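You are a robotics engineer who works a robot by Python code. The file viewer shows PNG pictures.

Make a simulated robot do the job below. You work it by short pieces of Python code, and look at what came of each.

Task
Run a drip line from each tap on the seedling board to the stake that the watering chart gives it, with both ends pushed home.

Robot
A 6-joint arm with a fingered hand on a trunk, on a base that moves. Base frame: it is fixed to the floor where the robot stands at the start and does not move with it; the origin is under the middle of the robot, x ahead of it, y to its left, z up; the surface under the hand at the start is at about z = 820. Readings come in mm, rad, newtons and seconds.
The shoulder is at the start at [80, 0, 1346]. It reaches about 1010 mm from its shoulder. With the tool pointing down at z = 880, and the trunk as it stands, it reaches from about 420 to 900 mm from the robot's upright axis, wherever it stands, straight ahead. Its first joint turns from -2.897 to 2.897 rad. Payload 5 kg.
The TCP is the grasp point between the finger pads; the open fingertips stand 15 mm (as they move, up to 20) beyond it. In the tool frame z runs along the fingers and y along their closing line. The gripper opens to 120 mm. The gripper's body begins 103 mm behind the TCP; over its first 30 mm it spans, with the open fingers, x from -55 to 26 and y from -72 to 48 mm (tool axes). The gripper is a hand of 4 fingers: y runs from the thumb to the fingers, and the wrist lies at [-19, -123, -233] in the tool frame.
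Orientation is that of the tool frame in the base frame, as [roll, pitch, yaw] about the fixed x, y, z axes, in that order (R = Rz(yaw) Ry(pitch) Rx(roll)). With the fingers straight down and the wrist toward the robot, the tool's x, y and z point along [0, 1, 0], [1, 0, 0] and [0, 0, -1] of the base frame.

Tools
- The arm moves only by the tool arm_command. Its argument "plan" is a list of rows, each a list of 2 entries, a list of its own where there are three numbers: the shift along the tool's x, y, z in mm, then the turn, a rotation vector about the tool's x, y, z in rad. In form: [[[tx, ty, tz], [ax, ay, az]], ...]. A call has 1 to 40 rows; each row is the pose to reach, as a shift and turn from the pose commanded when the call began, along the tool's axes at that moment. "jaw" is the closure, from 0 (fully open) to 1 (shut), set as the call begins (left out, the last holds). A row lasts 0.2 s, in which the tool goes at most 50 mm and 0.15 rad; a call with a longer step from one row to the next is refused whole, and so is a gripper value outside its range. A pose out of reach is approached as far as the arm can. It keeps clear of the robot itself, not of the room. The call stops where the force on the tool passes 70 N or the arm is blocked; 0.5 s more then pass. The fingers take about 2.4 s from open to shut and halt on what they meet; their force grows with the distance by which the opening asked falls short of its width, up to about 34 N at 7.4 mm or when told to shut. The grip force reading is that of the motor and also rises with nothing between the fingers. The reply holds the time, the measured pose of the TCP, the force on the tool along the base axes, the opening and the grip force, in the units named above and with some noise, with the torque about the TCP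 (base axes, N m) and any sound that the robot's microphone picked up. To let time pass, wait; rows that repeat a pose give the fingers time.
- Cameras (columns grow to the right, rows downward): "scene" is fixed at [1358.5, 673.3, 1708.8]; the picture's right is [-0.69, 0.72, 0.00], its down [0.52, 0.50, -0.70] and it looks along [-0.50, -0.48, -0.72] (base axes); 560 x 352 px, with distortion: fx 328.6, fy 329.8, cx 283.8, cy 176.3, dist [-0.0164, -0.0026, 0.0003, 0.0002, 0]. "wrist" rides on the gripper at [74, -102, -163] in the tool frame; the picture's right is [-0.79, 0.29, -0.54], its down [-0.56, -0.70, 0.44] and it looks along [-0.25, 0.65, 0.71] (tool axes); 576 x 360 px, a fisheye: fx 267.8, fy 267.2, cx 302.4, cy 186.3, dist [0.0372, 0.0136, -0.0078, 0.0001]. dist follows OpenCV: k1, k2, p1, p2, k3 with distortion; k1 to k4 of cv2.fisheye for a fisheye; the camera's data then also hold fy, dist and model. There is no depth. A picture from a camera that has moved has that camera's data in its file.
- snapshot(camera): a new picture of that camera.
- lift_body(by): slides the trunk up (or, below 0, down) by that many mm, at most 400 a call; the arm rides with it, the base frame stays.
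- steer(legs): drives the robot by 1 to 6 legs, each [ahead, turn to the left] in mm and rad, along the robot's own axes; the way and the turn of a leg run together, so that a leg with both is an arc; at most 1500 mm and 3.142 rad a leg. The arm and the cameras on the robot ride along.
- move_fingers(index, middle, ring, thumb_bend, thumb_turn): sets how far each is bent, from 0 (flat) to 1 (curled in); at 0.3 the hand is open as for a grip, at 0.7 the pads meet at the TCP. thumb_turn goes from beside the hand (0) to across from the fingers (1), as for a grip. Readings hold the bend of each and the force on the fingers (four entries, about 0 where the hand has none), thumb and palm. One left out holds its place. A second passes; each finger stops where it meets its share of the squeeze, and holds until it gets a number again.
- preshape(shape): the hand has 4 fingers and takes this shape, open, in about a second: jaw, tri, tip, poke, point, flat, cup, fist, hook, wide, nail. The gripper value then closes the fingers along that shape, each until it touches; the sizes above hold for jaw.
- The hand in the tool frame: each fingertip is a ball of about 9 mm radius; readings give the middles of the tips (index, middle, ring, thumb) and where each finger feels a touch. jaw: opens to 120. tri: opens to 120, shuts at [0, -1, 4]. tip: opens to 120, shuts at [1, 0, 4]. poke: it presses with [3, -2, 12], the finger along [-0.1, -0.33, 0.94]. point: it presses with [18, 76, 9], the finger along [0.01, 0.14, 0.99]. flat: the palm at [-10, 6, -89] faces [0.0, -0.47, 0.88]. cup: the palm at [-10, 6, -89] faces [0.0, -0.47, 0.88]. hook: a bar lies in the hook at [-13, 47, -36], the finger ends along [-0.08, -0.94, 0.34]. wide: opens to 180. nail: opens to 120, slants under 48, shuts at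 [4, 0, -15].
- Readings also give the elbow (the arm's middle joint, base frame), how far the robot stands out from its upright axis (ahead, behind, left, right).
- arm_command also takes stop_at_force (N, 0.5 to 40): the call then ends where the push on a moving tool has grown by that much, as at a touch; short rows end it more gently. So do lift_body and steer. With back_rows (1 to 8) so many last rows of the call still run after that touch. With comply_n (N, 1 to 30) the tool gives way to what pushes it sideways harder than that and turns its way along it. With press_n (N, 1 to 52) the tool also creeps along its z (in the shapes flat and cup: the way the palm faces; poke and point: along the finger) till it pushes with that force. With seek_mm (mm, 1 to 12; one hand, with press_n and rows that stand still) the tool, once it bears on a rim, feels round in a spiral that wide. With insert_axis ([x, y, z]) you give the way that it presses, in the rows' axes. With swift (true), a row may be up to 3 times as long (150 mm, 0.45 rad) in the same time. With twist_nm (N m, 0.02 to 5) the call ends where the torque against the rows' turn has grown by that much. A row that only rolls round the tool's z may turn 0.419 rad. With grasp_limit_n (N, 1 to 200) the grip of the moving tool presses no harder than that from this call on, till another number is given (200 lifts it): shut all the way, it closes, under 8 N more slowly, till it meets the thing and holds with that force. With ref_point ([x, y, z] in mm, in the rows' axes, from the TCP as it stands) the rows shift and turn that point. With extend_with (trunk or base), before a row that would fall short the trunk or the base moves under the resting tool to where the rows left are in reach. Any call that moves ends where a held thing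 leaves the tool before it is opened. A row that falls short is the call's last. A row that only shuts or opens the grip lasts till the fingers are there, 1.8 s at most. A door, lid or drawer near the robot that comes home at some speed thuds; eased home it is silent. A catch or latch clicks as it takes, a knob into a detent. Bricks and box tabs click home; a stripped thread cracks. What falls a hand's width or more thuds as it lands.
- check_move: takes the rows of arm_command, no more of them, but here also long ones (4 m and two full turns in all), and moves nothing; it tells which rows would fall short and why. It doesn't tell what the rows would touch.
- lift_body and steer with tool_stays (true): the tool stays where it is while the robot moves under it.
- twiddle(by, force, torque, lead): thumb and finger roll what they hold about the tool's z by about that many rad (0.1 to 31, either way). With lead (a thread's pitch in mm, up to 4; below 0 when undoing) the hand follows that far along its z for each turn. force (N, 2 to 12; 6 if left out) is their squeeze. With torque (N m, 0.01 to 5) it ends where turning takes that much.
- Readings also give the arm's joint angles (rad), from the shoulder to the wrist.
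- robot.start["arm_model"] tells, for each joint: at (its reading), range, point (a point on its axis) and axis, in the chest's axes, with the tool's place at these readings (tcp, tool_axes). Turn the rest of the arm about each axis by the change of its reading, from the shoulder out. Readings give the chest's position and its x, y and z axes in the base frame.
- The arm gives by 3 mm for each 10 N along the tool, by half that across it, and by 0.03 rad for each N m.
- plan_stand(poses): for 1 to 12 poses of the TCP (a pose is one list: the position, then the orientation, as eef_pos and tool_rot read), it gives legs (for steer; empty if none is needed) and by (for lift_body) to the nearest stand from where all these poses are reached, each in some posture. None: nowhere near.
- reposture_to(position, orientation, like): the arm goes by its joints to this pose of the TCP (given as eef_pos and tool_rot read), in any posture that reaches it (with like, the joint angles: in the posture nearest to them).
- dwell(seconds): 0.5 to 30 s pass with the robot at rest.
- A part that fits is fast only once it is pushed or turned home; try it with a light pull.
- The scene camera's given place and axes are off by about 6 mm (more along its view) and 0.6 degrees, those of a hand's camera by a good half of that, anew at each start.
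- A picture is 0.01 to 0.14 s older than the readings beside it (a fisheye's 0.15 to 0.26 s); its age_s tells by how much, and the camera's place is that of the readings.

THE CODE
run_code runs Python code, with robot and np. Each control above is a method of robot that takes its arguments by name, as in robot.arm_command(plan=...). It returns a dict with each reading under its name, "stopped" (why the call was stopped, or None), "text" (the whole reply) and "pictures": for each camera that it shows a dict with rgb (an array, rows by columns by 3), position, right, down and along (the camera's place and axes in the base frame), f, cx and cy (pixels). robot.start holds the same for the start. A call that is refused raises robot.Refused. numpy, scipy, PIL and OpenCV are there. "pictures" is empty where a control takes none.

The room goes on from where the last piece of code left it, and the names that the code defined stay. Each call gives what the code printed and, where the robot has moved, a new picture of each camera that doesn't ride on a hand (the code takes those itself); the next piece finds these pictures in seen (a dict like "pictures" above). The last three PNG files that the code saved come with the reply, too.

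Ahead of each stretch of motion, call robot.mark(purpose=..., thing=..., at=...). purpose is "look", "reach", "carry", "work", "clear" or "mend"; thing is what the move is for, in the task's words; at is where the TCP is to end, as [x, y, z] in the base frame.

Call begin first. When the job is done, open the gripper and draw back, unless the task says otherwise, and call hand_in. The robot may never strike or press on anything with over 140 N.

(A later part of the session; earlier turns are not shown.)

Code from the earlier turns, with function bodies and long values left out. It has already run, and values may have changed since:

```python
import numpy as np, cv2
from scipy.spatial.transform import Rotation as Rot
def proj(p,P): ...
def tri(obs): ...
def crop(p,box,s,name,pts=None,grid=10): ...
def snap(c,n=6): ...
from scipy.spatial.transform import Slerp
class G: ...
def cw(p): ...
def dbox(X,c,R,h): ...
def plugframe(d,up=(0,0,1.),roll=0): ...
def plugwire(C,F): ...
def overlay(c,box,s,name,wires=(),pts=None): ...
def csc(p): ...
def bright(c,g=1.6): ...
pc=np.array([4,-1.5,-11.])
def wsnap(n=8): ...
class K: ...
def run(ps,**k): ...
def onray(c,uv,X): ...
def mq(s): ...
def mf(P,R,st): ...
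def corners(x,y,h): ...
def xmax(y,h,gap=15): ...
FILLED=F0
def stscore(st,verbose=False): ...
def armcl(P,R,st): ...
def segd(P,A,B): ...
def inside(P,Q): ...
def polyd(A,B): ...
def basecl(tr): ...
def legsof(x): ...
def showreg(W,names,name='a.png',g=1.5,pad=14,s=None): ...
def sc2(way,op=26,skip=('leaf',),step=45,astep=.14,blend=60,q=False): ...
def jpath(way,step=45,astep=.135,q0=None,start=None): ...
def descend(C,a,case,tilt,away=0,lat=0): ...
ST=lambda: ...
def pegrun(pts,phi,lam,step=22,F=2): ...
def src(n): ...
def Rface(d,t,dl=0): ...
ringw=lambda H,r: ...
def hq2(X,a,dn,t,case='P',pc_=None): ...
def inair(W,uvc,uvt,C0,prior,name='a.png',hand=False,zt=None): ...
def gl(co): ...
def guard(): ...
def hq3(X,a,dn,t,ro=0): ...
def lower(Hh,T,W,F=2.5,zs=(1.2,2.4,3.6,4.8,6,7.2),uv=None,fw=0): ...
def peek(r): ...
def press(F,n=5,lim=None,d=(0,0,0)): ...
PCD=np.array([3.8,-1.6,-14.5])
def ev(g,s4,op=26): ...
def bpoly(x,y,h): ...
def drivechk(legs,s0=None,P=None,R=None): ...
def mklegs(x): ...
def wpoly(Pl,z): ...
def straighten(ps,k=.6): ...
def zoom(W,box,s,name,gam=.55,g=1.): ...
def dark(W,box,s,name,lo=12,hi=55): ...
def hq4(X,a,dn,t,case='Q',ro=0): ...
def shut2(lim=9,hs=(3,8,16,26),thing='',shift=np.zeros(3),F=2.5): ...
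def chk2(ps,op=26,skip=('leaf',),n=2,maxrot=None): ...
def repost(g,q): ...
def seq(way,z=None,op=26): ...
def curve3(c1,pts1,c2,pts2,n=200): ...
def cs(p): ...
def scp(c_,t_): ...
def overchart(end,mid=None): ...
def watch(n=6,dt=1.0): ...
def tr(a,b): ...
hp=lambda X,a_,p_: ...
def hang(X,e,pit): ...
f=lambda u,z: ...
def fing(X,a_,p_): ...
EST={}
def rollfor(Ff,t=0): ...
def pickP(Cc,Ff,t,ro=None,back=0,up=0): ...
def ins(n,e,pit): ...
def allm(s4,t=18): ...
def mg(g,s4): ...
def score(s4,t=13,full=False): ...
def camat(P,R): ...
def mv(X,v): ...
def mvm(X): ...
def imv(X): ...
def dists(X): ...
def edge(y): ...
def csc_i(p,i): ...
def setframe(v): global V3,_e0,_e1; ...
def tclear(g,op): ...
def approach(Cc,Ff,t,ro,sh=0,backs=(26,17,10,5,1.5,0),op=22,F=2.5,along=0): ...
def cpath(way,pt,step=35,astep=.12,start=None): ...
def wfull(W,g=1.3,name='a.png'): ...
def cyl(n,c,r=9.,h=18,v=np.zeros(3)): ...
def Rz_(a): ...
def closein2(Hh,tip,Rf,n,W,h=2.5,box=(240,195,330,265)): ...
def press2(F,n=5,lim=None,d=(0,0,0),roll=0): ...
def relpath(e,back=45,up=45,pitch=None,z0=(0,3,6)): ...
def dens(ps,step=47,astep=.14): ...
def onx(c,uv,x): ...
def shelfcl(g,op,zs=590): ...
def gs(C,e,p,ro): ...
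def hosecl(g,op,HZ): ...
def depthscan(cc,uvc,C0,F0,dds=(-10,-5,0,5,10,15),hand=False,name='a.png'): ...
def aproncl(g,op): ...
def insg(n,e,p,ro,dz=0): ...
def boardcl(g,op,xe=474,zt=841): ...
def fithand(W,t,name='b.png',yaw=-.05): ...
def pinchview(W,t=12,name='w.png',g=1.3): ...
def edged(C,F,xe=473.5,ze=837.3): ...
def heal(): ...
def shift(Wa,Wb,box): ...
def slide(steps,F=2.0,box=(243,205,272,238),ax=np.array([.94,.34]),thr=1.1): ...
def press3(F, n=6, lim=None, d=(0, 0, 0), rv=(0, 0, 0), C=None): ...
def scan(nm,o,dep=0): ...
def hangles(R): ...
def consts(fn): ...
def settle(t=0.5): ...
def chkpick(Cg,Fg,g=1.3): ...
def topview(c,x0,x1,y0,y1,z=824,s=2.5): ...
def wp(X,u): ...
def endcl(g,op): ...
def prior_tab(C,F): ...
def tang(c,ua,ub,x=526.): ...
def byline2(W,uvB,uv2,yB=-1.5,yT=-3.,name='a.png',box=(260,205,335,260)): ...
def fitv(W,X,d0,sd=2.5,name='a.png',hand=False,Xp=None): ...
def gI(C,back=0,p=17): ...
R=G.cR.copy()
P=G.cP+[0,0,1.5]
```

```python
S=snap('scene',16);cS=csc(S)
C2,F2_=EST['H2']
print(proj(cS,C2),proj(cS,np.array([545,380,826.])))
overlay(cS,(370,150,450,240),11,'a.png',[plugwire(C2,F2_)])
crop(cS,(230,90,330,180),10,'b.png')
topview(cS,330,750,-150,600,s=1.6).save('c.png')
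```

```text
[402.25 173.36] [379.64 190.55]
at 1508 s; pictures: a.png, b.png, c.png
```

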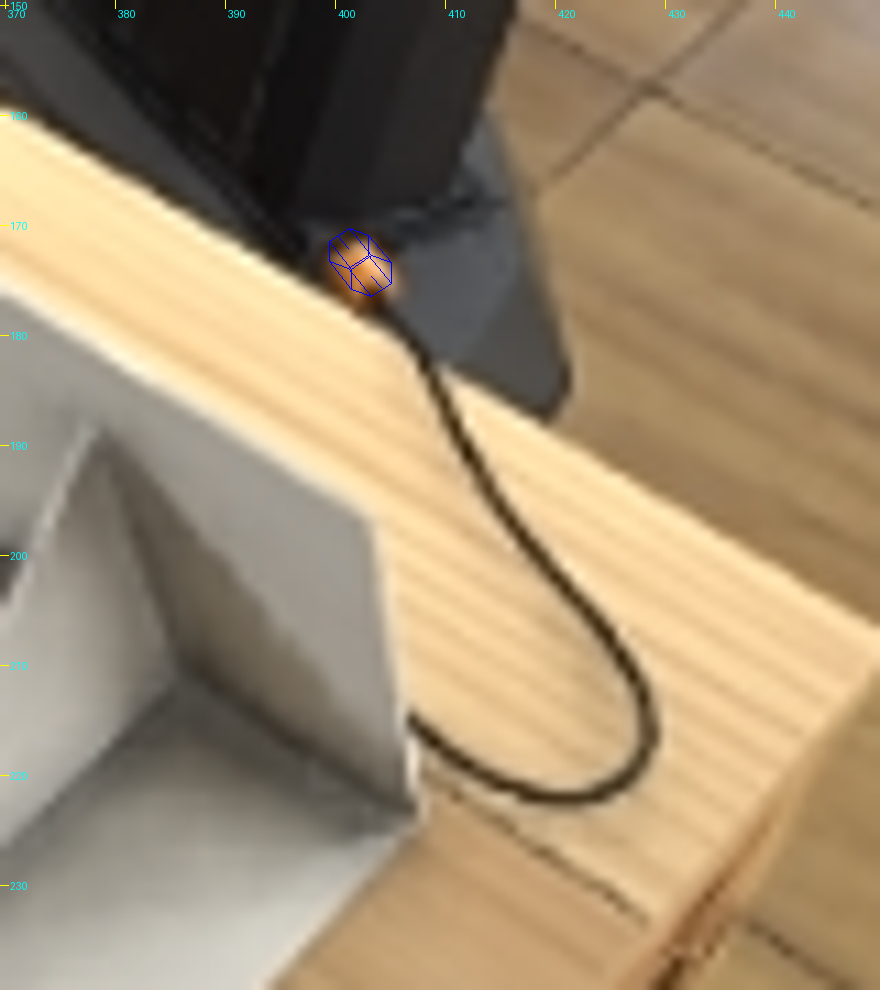

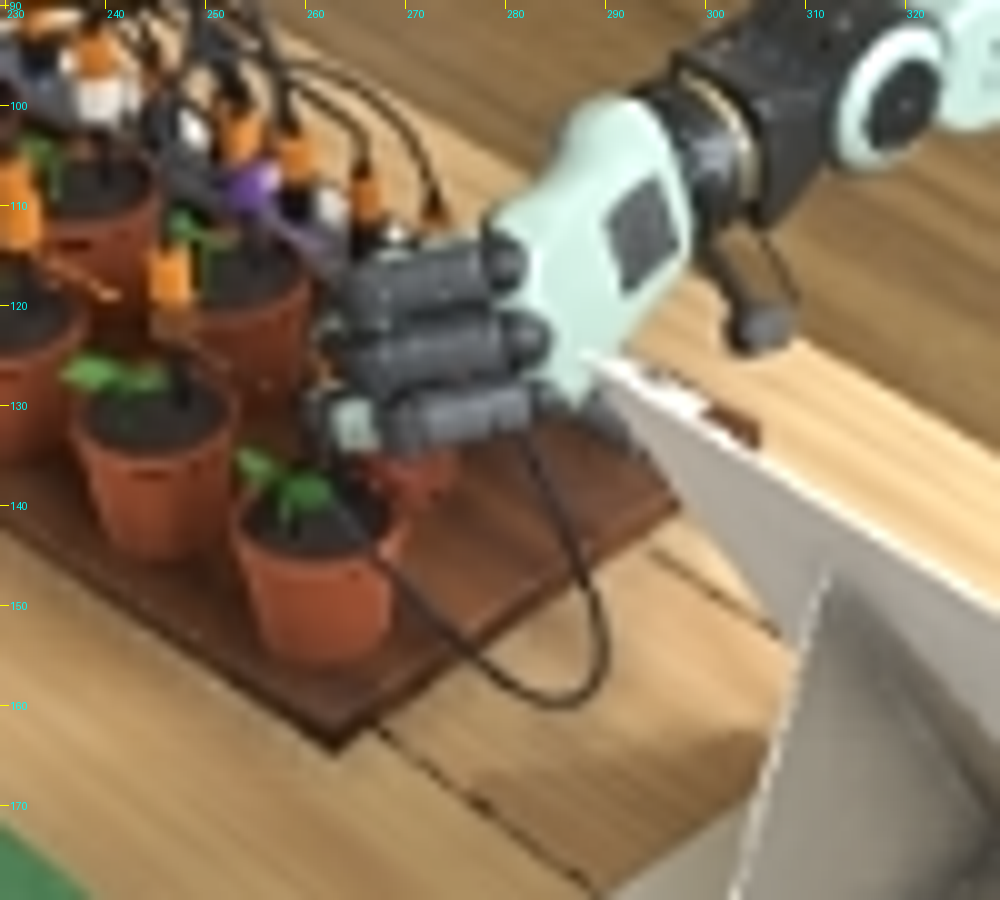

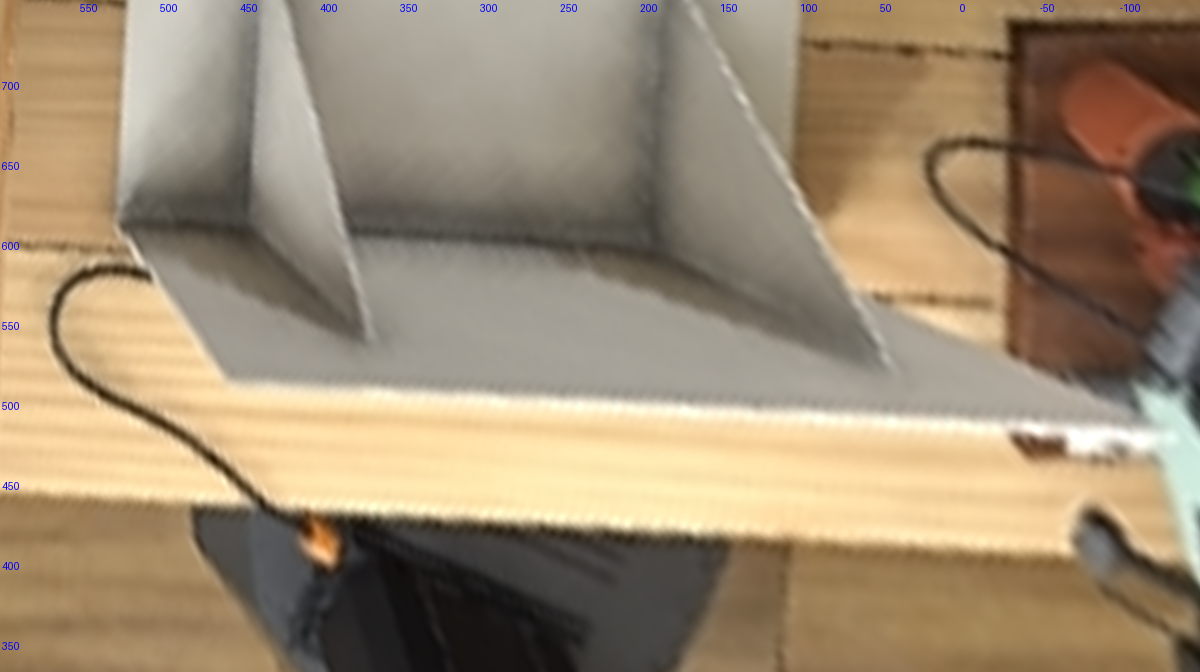

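```python
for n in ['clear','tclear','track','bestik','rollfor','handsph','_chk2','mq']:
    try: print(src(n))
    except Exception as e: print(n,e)
CH=np.array([400.5,396,815.5]);dH=np.array([np.cos(np.radians(19))*np.cos(np.radians(225)),np.cos(np.radians(19))*np.sin(np.radians(225)),-np.sin(np.radians(19))])
FH=plugframe(dH)
print(PCD,pc,rollfor(F2_),G.q)
for t in (5,10,15,20):
    for ro in (-10,0,12,20):
        g=pickP(CH,FH,t,ro);g0=pickP(CH,FH,t,ro,back=38)
        try: tc=tclear(g,22)
        except Exception as e: tc=str(e)
        print(t,ro,seq([g0,g]),tc)
```

```text
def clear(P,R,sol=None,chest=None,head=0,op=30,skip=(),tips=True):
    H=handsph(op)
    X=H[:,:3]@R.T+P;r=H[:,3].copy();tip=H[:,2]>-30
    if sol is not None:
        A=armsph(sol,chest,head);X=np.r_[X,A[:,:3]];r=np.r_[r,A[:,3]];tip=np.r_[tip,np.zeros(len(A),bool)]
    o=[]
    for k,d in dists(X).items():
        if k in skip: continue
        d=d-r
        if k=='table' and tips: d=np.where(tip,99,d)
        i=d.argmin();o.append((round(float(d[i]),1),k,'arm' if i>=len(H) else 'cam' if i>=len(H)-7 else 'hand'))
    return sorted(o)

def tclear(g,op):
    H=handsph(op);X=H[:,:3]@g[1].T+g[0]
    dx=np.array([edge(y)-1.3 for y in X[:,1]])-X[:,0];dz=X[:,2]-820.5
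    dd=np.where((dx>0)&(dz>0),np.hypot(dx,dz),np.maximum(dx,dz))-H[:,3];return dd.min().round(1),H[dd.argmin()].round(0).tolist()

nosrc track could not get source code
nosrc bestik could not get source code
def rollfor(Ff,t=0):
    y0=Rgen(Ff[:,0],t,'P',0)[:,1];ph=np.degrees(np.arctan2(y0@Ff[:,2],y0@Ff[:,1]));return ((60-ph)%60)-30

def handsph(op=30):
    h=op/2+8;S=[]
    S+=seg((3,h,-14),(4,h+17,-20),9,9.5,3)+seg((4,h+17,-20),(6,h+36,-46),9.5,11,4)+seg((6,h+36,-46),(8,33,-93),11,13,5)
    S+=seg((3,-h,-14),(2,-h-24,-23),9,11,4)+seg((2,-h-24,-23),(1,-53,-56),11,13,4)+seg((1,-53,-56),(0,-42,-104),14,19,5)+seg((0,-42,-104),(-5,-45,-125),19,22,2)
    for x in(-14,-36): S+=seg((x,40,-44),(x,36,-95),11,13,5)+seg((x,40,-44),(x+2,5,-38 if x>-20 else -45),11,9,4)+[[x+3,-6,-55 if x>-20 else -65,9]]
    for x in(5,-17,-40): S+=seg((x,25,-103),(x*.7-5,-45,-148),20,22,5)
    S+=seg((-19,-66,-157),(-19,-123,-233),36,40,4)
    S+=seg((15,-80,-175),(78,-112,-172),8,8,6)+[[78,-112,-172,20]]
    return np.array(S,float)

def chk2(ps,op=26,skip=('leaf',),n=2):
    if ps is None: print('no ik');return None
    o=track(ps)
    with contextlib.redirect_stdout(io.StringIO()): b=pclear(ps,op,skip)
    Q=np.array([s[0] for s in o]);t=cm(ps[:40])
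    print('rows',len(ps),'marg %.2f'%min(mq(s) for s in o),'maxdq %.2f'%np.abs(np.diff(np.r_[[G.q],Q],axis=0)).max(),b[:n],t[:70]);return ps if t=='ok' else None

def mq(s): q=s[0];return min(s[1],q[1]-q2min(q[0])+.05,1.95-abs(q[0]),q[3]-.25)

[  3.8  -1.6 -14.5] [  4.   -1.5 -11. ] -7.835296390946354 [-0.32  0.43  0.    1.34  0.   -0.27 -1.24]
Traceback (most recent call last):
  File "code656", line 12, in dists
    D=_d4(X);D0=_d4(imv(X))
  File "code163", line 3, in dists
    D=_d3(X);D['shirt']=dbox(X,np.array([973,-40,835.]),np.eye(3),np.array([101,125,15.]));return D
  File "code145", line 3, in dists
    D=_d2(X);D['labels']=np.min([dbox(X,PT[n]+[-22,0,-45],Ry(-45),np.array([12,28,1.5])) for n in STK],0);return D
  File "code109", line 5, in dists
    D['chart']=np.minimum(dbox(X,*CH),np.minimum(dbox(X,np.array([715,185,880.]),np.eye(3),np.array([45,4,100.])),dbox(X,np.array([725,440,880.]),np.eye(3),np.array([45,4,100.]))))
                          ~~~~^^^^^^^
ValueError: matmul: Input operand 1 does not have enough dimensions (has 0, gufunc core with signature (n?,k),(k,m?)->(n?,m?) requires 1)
at 1508 s; pictures: none, as the robot has not moved
```

```python
Ch2=CH.copy();Fh2=FH.copy()
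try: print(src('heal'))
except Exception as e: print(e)
try: print(heal())
except Exception as e: print(e)
print(CH)
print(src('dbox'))
```

```text
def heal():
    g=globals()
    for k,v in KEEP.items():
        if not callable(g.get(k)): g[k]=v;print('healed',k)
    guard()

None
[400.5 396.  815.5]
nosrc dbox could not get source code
at 1508 s; pictures: none, as the robot has not moved
```

```python
import linecache,re
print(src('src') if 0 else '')
hits=[]
for k,v in list(linecache.cache.items()):
    if str(k).startswith('code'):
        try:
            for l in v[2]:
                if re.search(r'\bCH\b',l): hits.append((k,l[:260]))
        except Exception as e: pass
for h in hits[:30]: print(h)
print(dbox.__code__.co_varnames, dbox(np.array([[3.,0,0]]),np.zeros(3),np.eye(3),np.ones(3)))
```

```text
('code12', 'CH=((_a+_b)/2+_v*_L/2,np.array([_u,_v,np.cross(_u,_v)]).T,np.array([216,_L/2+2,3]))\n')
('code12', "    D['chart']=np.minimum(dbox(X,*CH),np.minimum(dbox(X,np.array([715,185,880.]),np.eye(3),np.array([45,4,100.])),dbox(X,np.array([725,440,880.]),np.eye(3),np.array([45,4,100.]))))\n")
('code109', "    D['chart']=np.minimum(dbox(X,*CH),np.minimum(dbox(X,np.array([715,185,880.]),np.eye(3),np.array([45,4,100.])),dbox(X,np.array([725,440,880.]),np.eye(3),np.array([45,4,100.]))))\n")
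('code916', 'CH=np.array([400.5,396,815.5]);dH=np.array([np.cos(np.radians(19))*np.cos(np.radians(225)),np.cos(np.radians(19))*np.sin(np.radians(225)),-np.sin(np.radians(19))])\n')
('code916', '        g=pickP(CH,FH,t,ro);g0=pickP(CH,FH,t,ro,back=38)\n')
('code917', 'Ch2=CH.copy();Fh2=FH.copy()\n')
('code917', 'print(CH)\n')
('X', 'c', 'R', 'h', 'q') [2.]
at 1508 s; pictures: none, as the robot has not moved
```

```python
L_=linecache.cache['code12'][2]
for i,l in enumerate(L_):
    if '_a' in l and '_b' in l or '_L' in l or '_v' in l: print(i,l[:300])
hits=[]
for k,v in list(linecache.cache.items()):
    if str(k).startswith('code'):
        for l in v[2]:
            if re.search(r'\bFH\b',l): hits.append((k,l[:160]))
print(hits[:6])
```

```text
28 _a=np.array([583,99,816.]);_b=np.array([602,527,816.]);_c=np.array([751,522,1081.])

29 _u=(_b-_a)/np.linalg.norm(_b-_a);_v=_c-_b;_v-=_u*(_v@_u);_L=np.linalg.norm(_v);_v/=_L

30 CH=((_a+_b)/2+_v*_L/2,np.array([_u,_v,np.cross(_u,_v)]).T,np.array([216,_L/2+2,3]))

[('code916', 'FH=plugframe(dH)\n'), ('code916', '        g=pickP(CH,FH,t,ro);g0=pickP(CH,FH,t,ro,back=38)\n'), ('code917', 'Ch2=CH.copy();Fh2=FH.copy()\n')]
at 1508 s; pictures: none, as the robot has not moved
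```

```python
def _mk():
    a=np.array([583,99,816.]);b=np.array([602,527,816.]);c=np.array([751,522,1081.])
    u=(b-a)/np.linalg.norm(b-a);v=c-b;v-=u*(v@u);L=np.linalg.norm(v);v/=L
    return ((a+b)/2+v*L/2,np.array([u,v,np.cross(u,v)]).T,np.array([216,L/2+2,3]))
CH=_mk()
for t in (5,10,15,20):
    for ro in (-10,0,12,20):
        g=pickP(Ch2,Fh2,t,ro);g0=pickP(Ch2,Fh2,t,ro,back=38)
        print(t,ro,seq([g0,g]),tclear(g,22))
```

```text
5 -10 [(0.2, -1.8, -1.9, 151), (0.3, -1.7, -2.0, 134)] (np.float64(-15.2), [2.0, -35.0, -20.0, 10.0])
5 0 [(0.21, -1.8, -1.8, 160), (0.31, -1.7, -1.9, 148)] (np.float64(-12.0), [3.0, -27.0, -17.0, 10.0])
5 12 [(0.23, -1.8, -1.7, 171), (0.33, -1.7, -1.8, 152)] (np.float64(-7.0), [3.0, -27.0, -17.0, 10.0])
5 20 [(0.25, -1.8, -1.7, 179), (0.35, -1.7, -1.7, 156)] (np.float64(-3.9), [3.0, -19.0, -14.0, 9.0])
10 -10 [(0.19, -1.8, -1.9, 141), (0.3, -1.7, -2.0, 124)] (np.float64(-15.2), [2.0, -35.0, -20.0, 10.0])
10 0 [(0.19, -1.8, -1.8, 157), (0.29, -1.7, -1.9, 146)] (np.float64(-12.0), [3.0, -27.0, -17.0, 10.0])
10 12 [(0.2, -1.8, -1.7, 169), (0.3, -1.7, -1.8, 152)] (np.float64(-7.1), [3.0, -27.0, -17.0, 10.0])
10 20 [(0.22, -1.8, -1.6, 176), (0.31, -1.7, -1.7, 156)] (np.float64(-3.9), [3.0, -19.0, -14.0, 9.0])
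15 -10 [(0.2, -1.8, -1.9, 129), (0.13, -1.7, -2.1, 113)] (np.float64(-15.3), [2.0, -35.0, -20.0, 10.0])
15 0 [(0.18, -1.8, -1.8, 155), (0.28, -1.7, -1.9, 144)] (np.float64(-12.1), [3.0, -27.0, -17.0, 10.0])
15 12 [(0.19, -1.8, -1.7, 166), (0.28, -1.7, -1.7, 151)] (np.float64(-7.1), [3.0, -27.0, -17.0, 10.0])
15 20 [(0.2, -1.8, -1.6, 173), (0.29, -1.7, -1.7, 155)] (np.float64(-4.0), [3.0, -27.0, -17.0, 10.0])
20 -10 [None, None] (np.float64(-15.4), [2.0, -35.0, -20.0, 10.0])
20 0 [(0.19, -1.8, -1.8, 152), (0.31, -1.7, -1.9, 139)] (np.float64(-12.2), [3.0, -27.0, -17.0, 10.0])
20 12 [(0.18, -1.8, -1.6, 163), (0.28, -1.7, -1.7, 151)] (np.float64(-7.2), [3.0, -27.0, -17.0, 10.0])
20 20 [(0.19, -1.8, -1.6, 170), (0.28, -1.7, -1.6, 154)] (np.float64(-4.1), [3.0, -27.0, -17.0, 10.0])
at 1508 s; pictures: none, as the robot has not moved
```

```python
print(edge(396),edge(378))
for t in (5,12,20):
    for ro in (25,35,45,52,60):
        g=pickP(Ch2,Fh2,t,ro);g0=pickP(Ch2,Fh2,t,ro,back=38)
        print(t,ro,seq([g0,g]),tclear(g,22),tclear(g,12), g[1][:,2].round(2))
```

```text
418.4740943267259 417.56363636363636
5 25 [(0.26, -1.7, -1.7, 183), (0.36, -1.7, -1.7, 159)] (np.float64(-3.0), [3.0, -19.0, -14.0, 9.0]) (np.float64(-2.0), [3.0, -22.0, -17.0, 10.0]) [ 0.45 -0.15 -0.88]
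5 35 [(0.29, -1.7, -1.6, 192), (0.38, -1.6, -1.6, 165)] (np.float64(-0.4), [3.0, -19.0, -14.0, 9.0]) (np.float64(1.0), [3.0, -14.0, -14.0, 9.0]) [ 0.53 -0.27 -0.8 ]
5 45 [(0.33, -1.7, -1.5, 200), (0.41, -1.6, -1.6, 171)] (np.float64(2.4), [3.0, -19.0, -14.0, 9.0]) (np.float64(2.6), [3.0, -14.0, -14.0, 9.0]) [ 0.6  -0.39 -0.69]
5 52 [(0.35, -1.7, -1.5, 203), (0.43, -1.6, -1.5, 175)] (np.float64(4.4), [3.0, -19.0, -14.0, 9.0]) (np.float64(3.9), [3.0, -14.0, -14.0, 9.0]) [ 0.64 -0.47 -0.61]
5 60 [(0.39, -1.6, -1.4, 206), (0.46, -1.6, -1.4, 178)] (np.float64(5.2), [-35.0, 28.0, -44.0, 10.0]) (np.float64(5.2), [-35.0, 28.0, -44.0, 10.0]) [ 0.67 -0.55 -0.5 ]
12 25 [(0.22, -1.8, -1.6, 180), (0.31, -1.7, -1.6, 158)] (np.float64(-3.0), [3.0, -19.0, -14.0, 9.0]) (np.float64(-2.2), [3.0, -22.0, -17.0, 10.0]) [ 0.36 -0.23 -0.91]
12 35 [(0.25, -1.8, -1.5, 188), (0.33, -1.7, -1.6, 164)] (np.float64(-0.5), [3.0, -19.0, -14.0, 9.0]) (np.float64(1.0), [3.0, -14.0, -14.0, 9.0]) [ 0.44 -0.35 -0.83]
12 45 [(0.28, -1.7, -1.4, 196), (0.36, -1.6, -1.5, 170)] (np.float64(2.3), [3.0, -19.0, -14.0, 9.0]) (np.float64(2.6), [3.0, -14.0, -14.0, 9.0]) [ 0.51 -0.47 -0.72]
12 52 [(0.31, -1.7, -1.4, 198), (0.38, -1.6, -1.4, 173)] (np.float64(1.8), [-35.0, 28.0, -44.0, 10.0]) (np.float64(1.8), [-35.0, 28.0, -44.0, 10.0]) [ 0.54 -0.55 -0.64]
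12 60 [(0.34, -1.7, -1.3, 196), (0.41, -1.6, -1.3, 172)] (np.float64(-0.6), [-35.0, 28.0, -44.0, 10.0]) (np.float64(-0.6), [-35.0, 28.0, -44.0, 10.0]) [ 0.57 -0.63 -0.53]
20 25 [(0.2, -1.8, -1.5, 175), (0.28, -1.7, -1.6, 157)] (np.float64(-3.0), [3.0, -19.0, -14.0, 9.0]) (np.float64(-2.5), [3.0, -22.0, -17.0, 10.0]) [ 0.25 -0.31 -0.92]
20 35 [(0.22, -1.8, -1.4, 184), (0.3, -1.7, -1.5, 163)] (np.float64(-0.5), [3.0, -19.0, -14.0, 9.0]) (np.float64(1.0), [3.0, -14.0, -14.0, 9.0]) [ 0.33 -0.43 -0.84]
20 45 [(0.25, -1.8, -1.4, 187), (0.32, -1.7, -1.4, 166)] (np.float64(-2.4), [-35.0, 28.0, -44.0, 10.0]) (np.float64(-2.4), [-35.0, 28.0, -44.0, 10.0]) [ 0.39 -0.55 -0.74]
20 52 [(0.28, -1.7, -1.3, 187), (0.34, -1.7, -1.3, 166)] (np.float64(-4.4), [-35.0, 28.0, -44.0, 10.0]) (np.float64(-4.4), [-35.0, 28.0, -44.0, 10.0]) [ 0.43 -0.62 -0.66]
20 60 [(0.32, -1.7, -1.2, 186), (0.37, -1.6, -1.2, 166)] (np.float64(-7.0), [-35.0, 28.0, -44.0, 10.0]) (np.float64(-7.0), [-35.0, 28.0, -44.0, 10.0]) [ 0.45 -0.7  -0.56]
at 1508 s; pictures: none, as the robot has not moved
```

```python
W=wsnap(8);wfull(W,1.4,'a.png')
crop(cS,(250,110,300,165),18,'b.png')
g0=pickP(Ch2,Fh2,10,48,back=40)
rel=relpath(-45,back=50,up=40)
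print([p[0].round(0) for p in rel],g0[0].round(0))
print(seq(rel+[g0]))
```

```text
[array([693., -90., 948.]), array([693., -90., 951.]), array([693., -90., 954.]), array([688., -85., 958.]), array([675., -72., 966.]), array([658., -55., 988.])] [389. 412. 833.]
[(0.7, -0.3, -1.2, 0), (0.7, -0.3, -1.2, 2), (0.7, -0.3, -1.2, 2), (0.69, -0.3, -1.2, 3), (0.66, -0.4, -1.1, 13), (0.62, -0.4, -1.1, 38), (0.3, -1.7, -1.4, 201)]
at 1508 s; pictures: a.png, b.png
```

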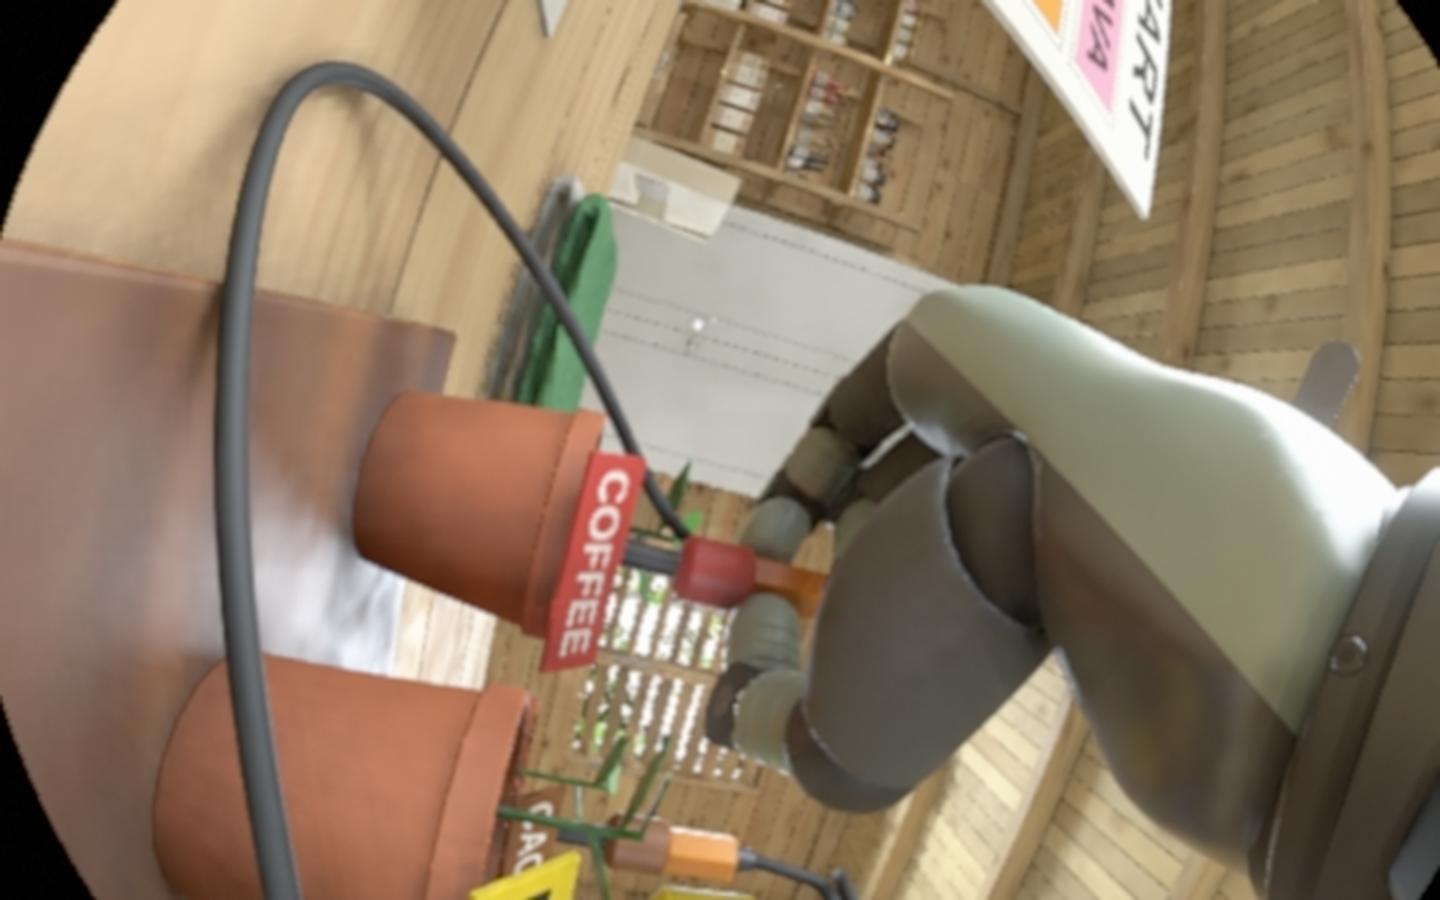

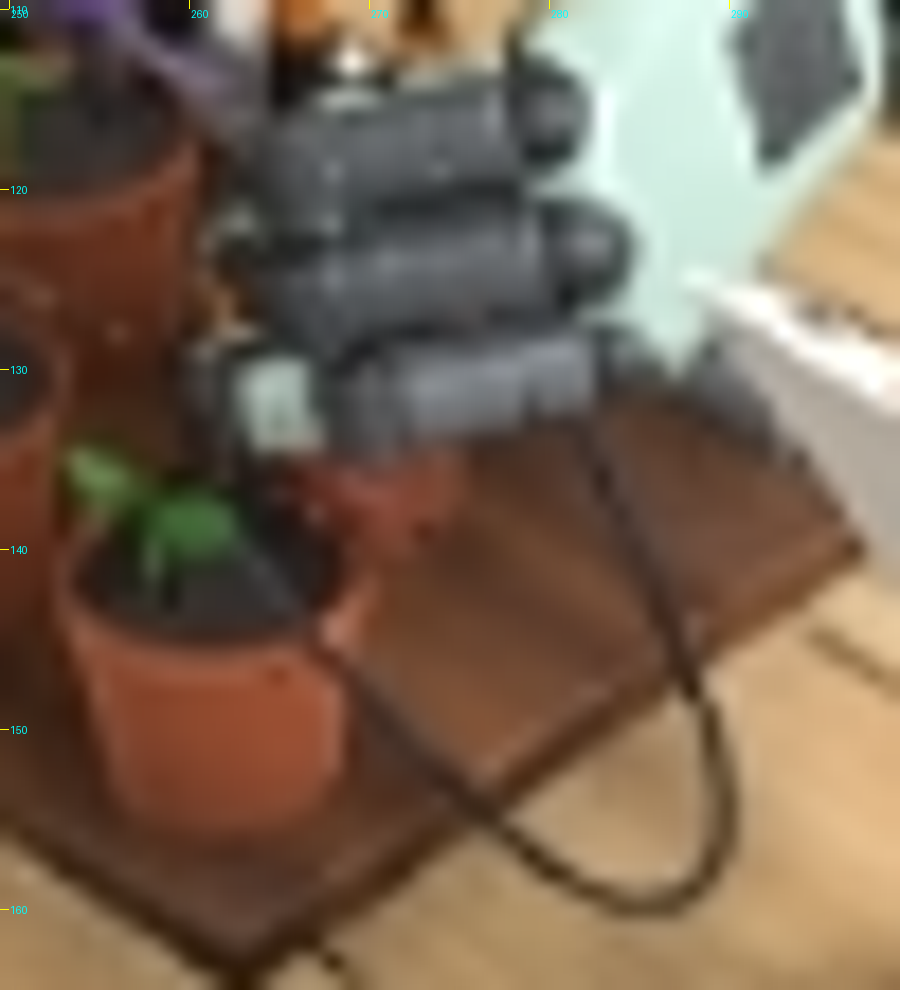

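```python
ps=dens(rel)
robot.mark(purpose='clear',thing='drip line from tap 2 to the red stake',at=[float(x) for x in ps[-1][0].round(0)])
r=run(ps,jaw=1-24/120,stop_at_force=8)
W=wsnap(8);wfull(W,1.4,'a.png');print(r['text'][:500])
```

```text
resync [-2.6 -1.7 -6.4]
t 1512.0 P [655.0, -56.3, 981.7] F [-0.1, 0.9, -0.1] w 25.7 ff 0.0 0.0 [] 
time_s: 1512.0
eef_pos: [655.0, -56.3, 981.7]
tool_rot: [2.438, 1.23, 1.68]
ft_force: [-0.1, 0.9, -0.1]
torque: [-0.03, -0.02, -0.04]
grip_width: 25.7
gripper_force: 0.0
shape: nail
bend: [0.72, 0.93, 0.95, 0.48, 1.0]
finger forces: [0.0, 0.1, 0.0, 0.0, 0.0, 0.0]
fingertips: [[3.7, 21.4, -15.5], [-12.2, -5.2, -55.5], [-33.1, -8.1, -65.8], [3.4, -22.5, -16.3]]
joint angles: [-0.377, 0.339, 0.0, 1.595, -0.138, -0.438, -1.107]
elbow: [69.8, 17.5, 949.8]
joints allow a turn about the tool's z of: [0
at 1512 s; pictures: scene, a.png
```

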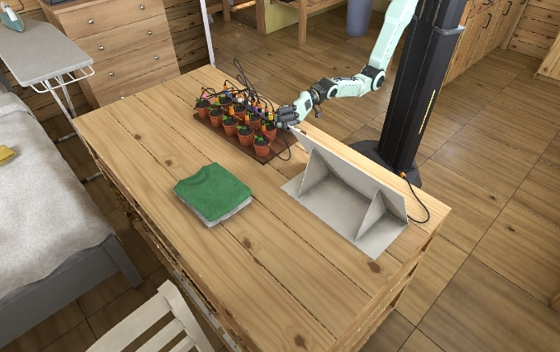

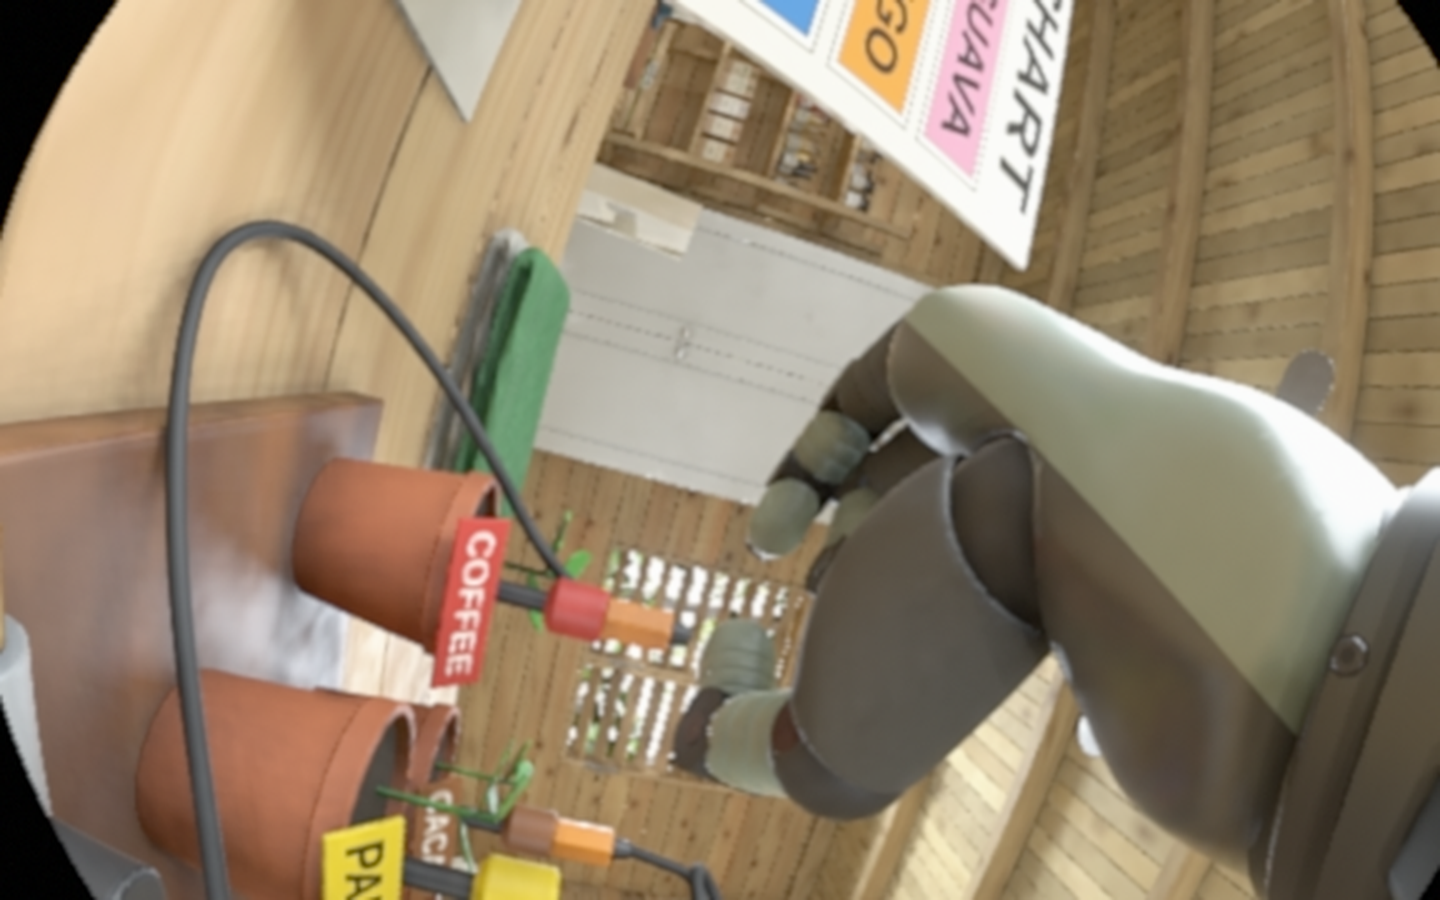

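```python
g0=pickP(Ch2,Fh2,10,48,back=42)
sl_=Slerp([0,1],Rot.from_matrix([G.cR,g0[1]]))
print(Rot.from_matrix(G.cR.T@g0[1]).magnitude())
w1=(np.array([575,5,1000.]),sl_(.12).as_matrix())
w2=(np.array([410,350,900.]),sl_(.85).as_matrix())
w3=pickP(Ch2,Fh2,10,48,back=62)
print(seq([w1,w2,w3,g0]))
for way in ([g0],[w1,g0],[w1,w2,g0]):
    ps=jpath(way);ok=chk2(ps,24)
    print([p[0].round(0).tolist() for p in ps[::3]])
```

```text
1.5778832282472668
[(0.47, -0.8, -1.2, 87), (0.24, -1.8, -1.4, 199), (0.25, -1.8, -1.4, 217), (0.29, -1.7, -1.4, 202)]
turn 1.60 net 1.58 way 604 q7 -1.44..-1.11
rows 16 marg 0.29 maxdq 0.10 [(-13.6, 'chart', 'hand', 2), (-6.1, 'table', 'hand', 12)] ok
[[658.0, -38.0, 973.0], [654.0, 76.0, 922.0], [619.0, 188.0, 879.0], [552.0, 289.0, 848.0], [460.0, 371.0, 833.0], [388.0, 413.0, 834.0]]
turn 1.60 net 1.58 way 608 q7 -1.44..-1.12
rows 16 marg 0.29 maxdq 0.16 [(6.8, 'table', 'hand', 12), (53.0, 'yellow', 'hand', 0)] ok
[[637.0, -53.0, 993.0], [569.0, 25.0, 982.0], [546.0, 134.0, 921.0], [508.0, 247.0, 876.0], [445.0, 352.0, 844.0], [388.0, 413.0, 834.0]]
turn 1.60 net 1.58 way 620 q7 -1.44..-1.13
rows 16 marg 0.24 maxdq 0.16 [(39.2, 'table', 'hand', 15), (53.1, 'yellow', 'hand', 0)] ok
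[[637.0, -52.0, 992.0], [569.0, 28.0, 981.0], [534.0, 140.0, 928.0], [473.0, 251.0, 903.0], [408.0, 362.0, 898.0], [388.0, 413.0, 834.0]]
at 1512 s; pictures: scene
```

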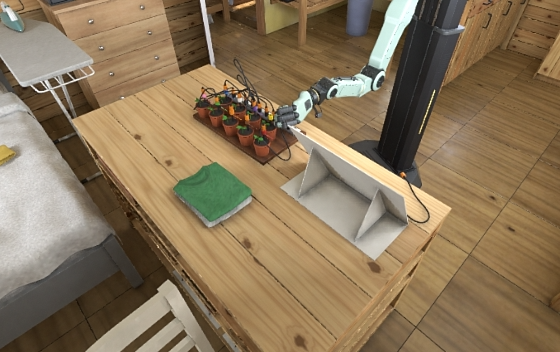

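```python
ps=jpath([w1,w2,g0])
robot.mark(purpose='reach',thing='plug of the last drip line',at=[float(x) for x in pickP(Ch2,Fh2,10,48)[0].round(0)])
r=run(ps[:12]+[ps[11]],jaw=1-22/120)
Wa=wsnap(10);wfull(Wa,1.2,'a.png')
r=run(dens(ps[12:])+[ps[-1]]*2)
Wb=wsnap(12);wfull(Wb,1.2,'b.png')
u=proj(cw(Wb),Ch2);overlay(cw(bright(Wb,1.2)),(u[0]-50,u[1]-45,u[0]+50,u[1]+45),10,'w.png',[plugwire(Ch2,Fh2)])
```

```text
t 1515.1 P [421.7, 321.6, 900.6] F [-0.3, -0.9, 0.6] w 22.0 ff 0.1 0.0 [] 
t 1516.4 P [386.5, 414.3, 834.1] F [-0.2, 0.4, 0.3] w 22.0 ff 0.1 0.0 ['mean force: [-0.11, 0.0, -0.11]']
at 1516 s; pictures: scene, a.png, b.png, w.png
```

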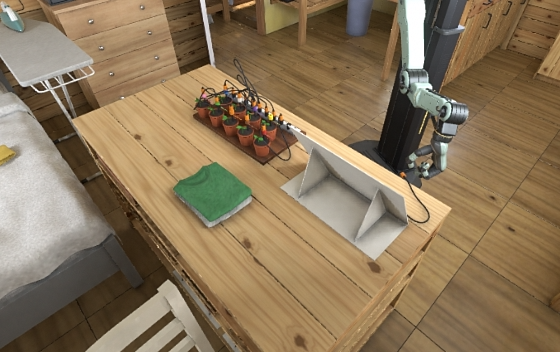

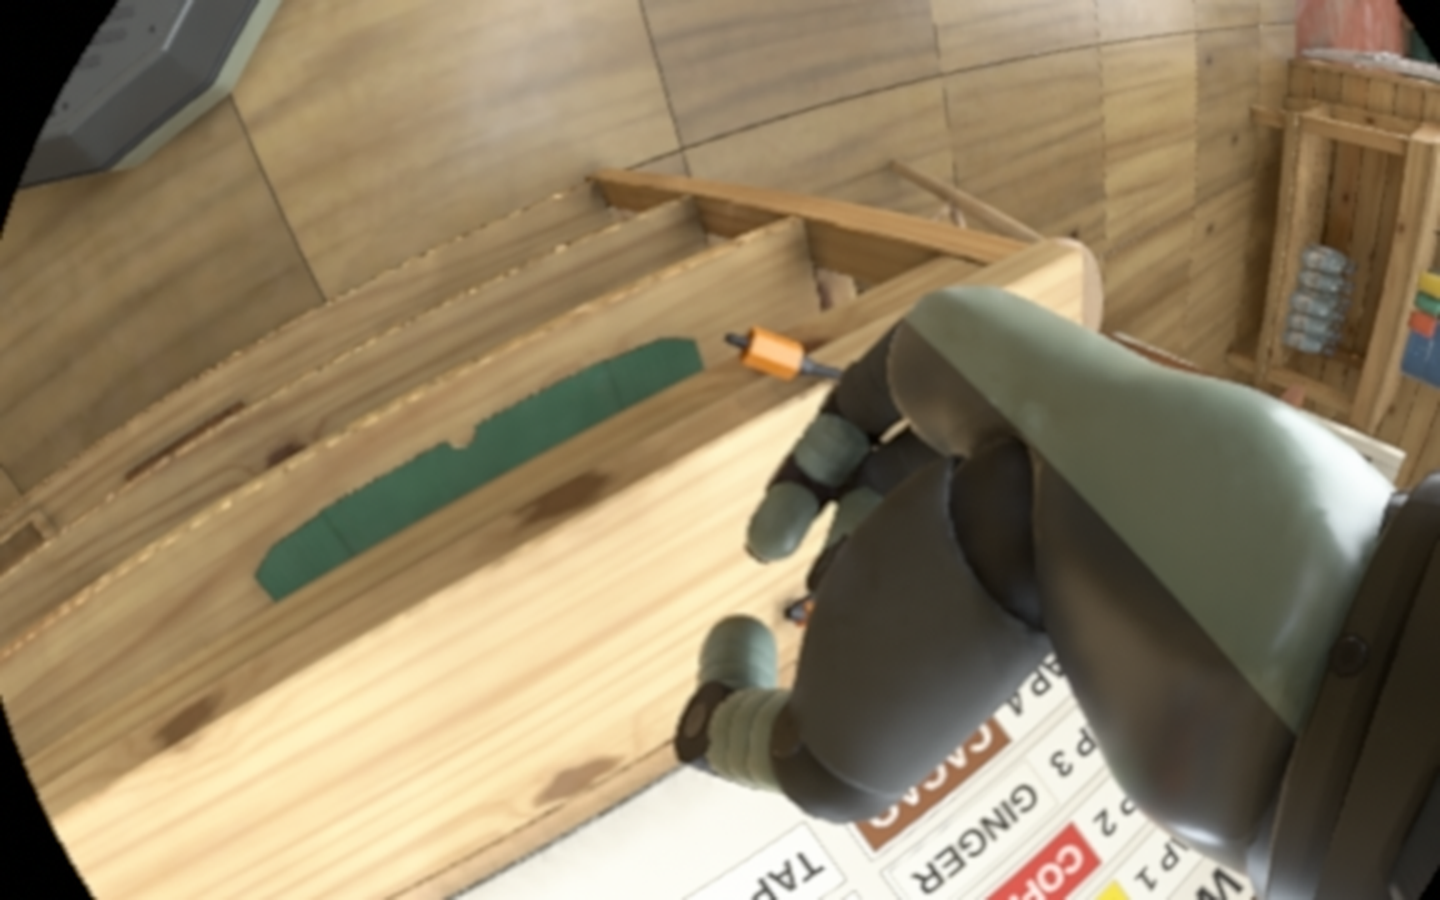

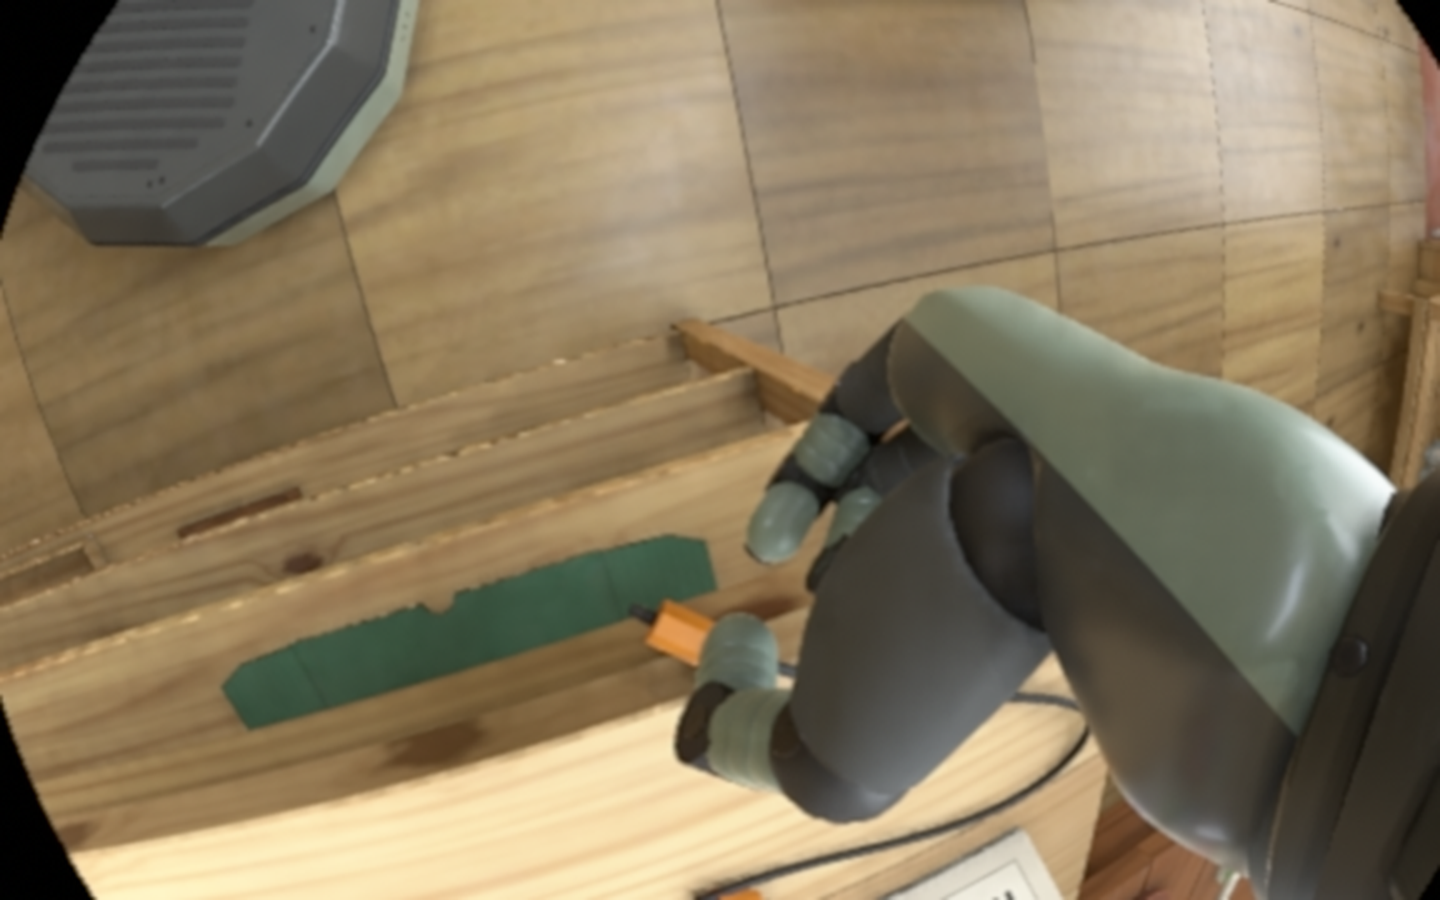

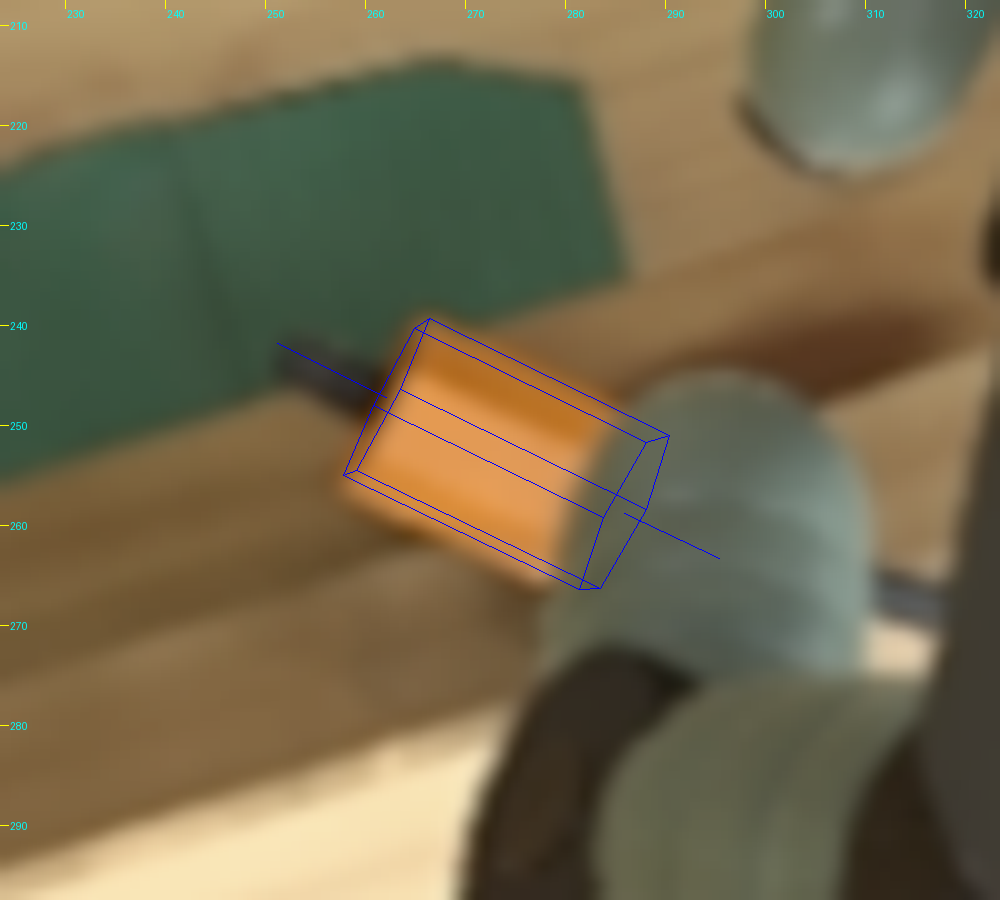

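```python
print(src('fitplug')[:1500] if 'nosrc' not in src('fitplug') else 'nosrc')
u=proj(cw(Wa),Ch2);overlay(cw(bright(Wa,1.1)),(u[0]-35,u[1]-28,u[0]+35,u[1]+28),14,'a.png',[plugwire(Ch2,Fh2)])
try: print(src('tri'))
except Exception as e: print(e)
```

```text
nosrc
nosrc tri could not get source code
at 1516 s; pictures: a.png
```

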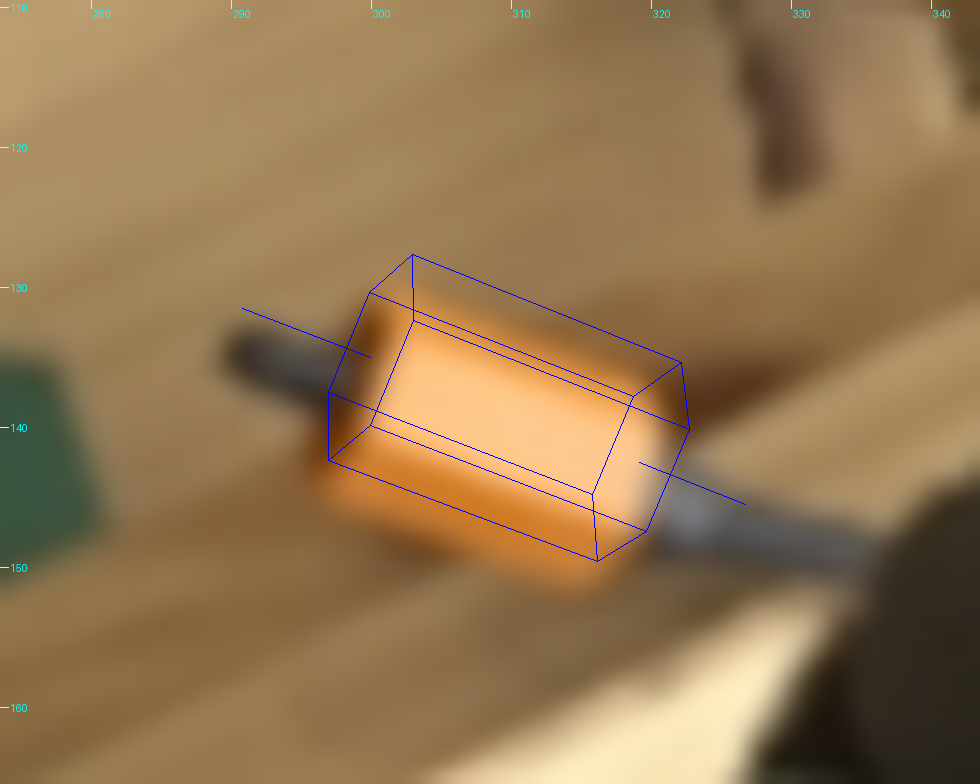

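```python
Ca,Fa=fitv(Wa,onray(cw(Wa),(308.4,141.3),Ch2),dH,sd=4,name='a.png')
Cb,Fb=fitv(Wb,onray(cw(Wb),(272.7,253.5),Ch2),dH,sd=4,name='b.png',hand=True)
print(tri([cw(Wa),cw(Wb)],[proj(cw(Wa),Ca),proj(cw(Wb),Cb)]) if 1 else 0)
print('tip',tri([cw(Wa),cw(Wb)],[(289.8,134.2),(251.3,242.8)]))
```

```text
cost 0.047 [402.9 394.5 813.7] d [-0.65 -0.67 -0.35]
cost 0.082 [399.5 395.5 816.9] d [-0.68 -0.68 -0.26]
Traceback (most recent call last):
  File "code927", line 3, in <module>
    print(tri([cw(Wa),cw(Wb)],[proj(cw(Wa),Ca),proj(cw(Wb),Cb)]) if 1 else 0)
          ~~~^^^^^^^^^^^^^^^^^^^^^^^^^^^^^^^^^^^^^^^^^^^^^^^^^^^
TypeError: tri() takes 1 positional argument but 2 were given
at 1516 s; pictures: a.png, b.png
```

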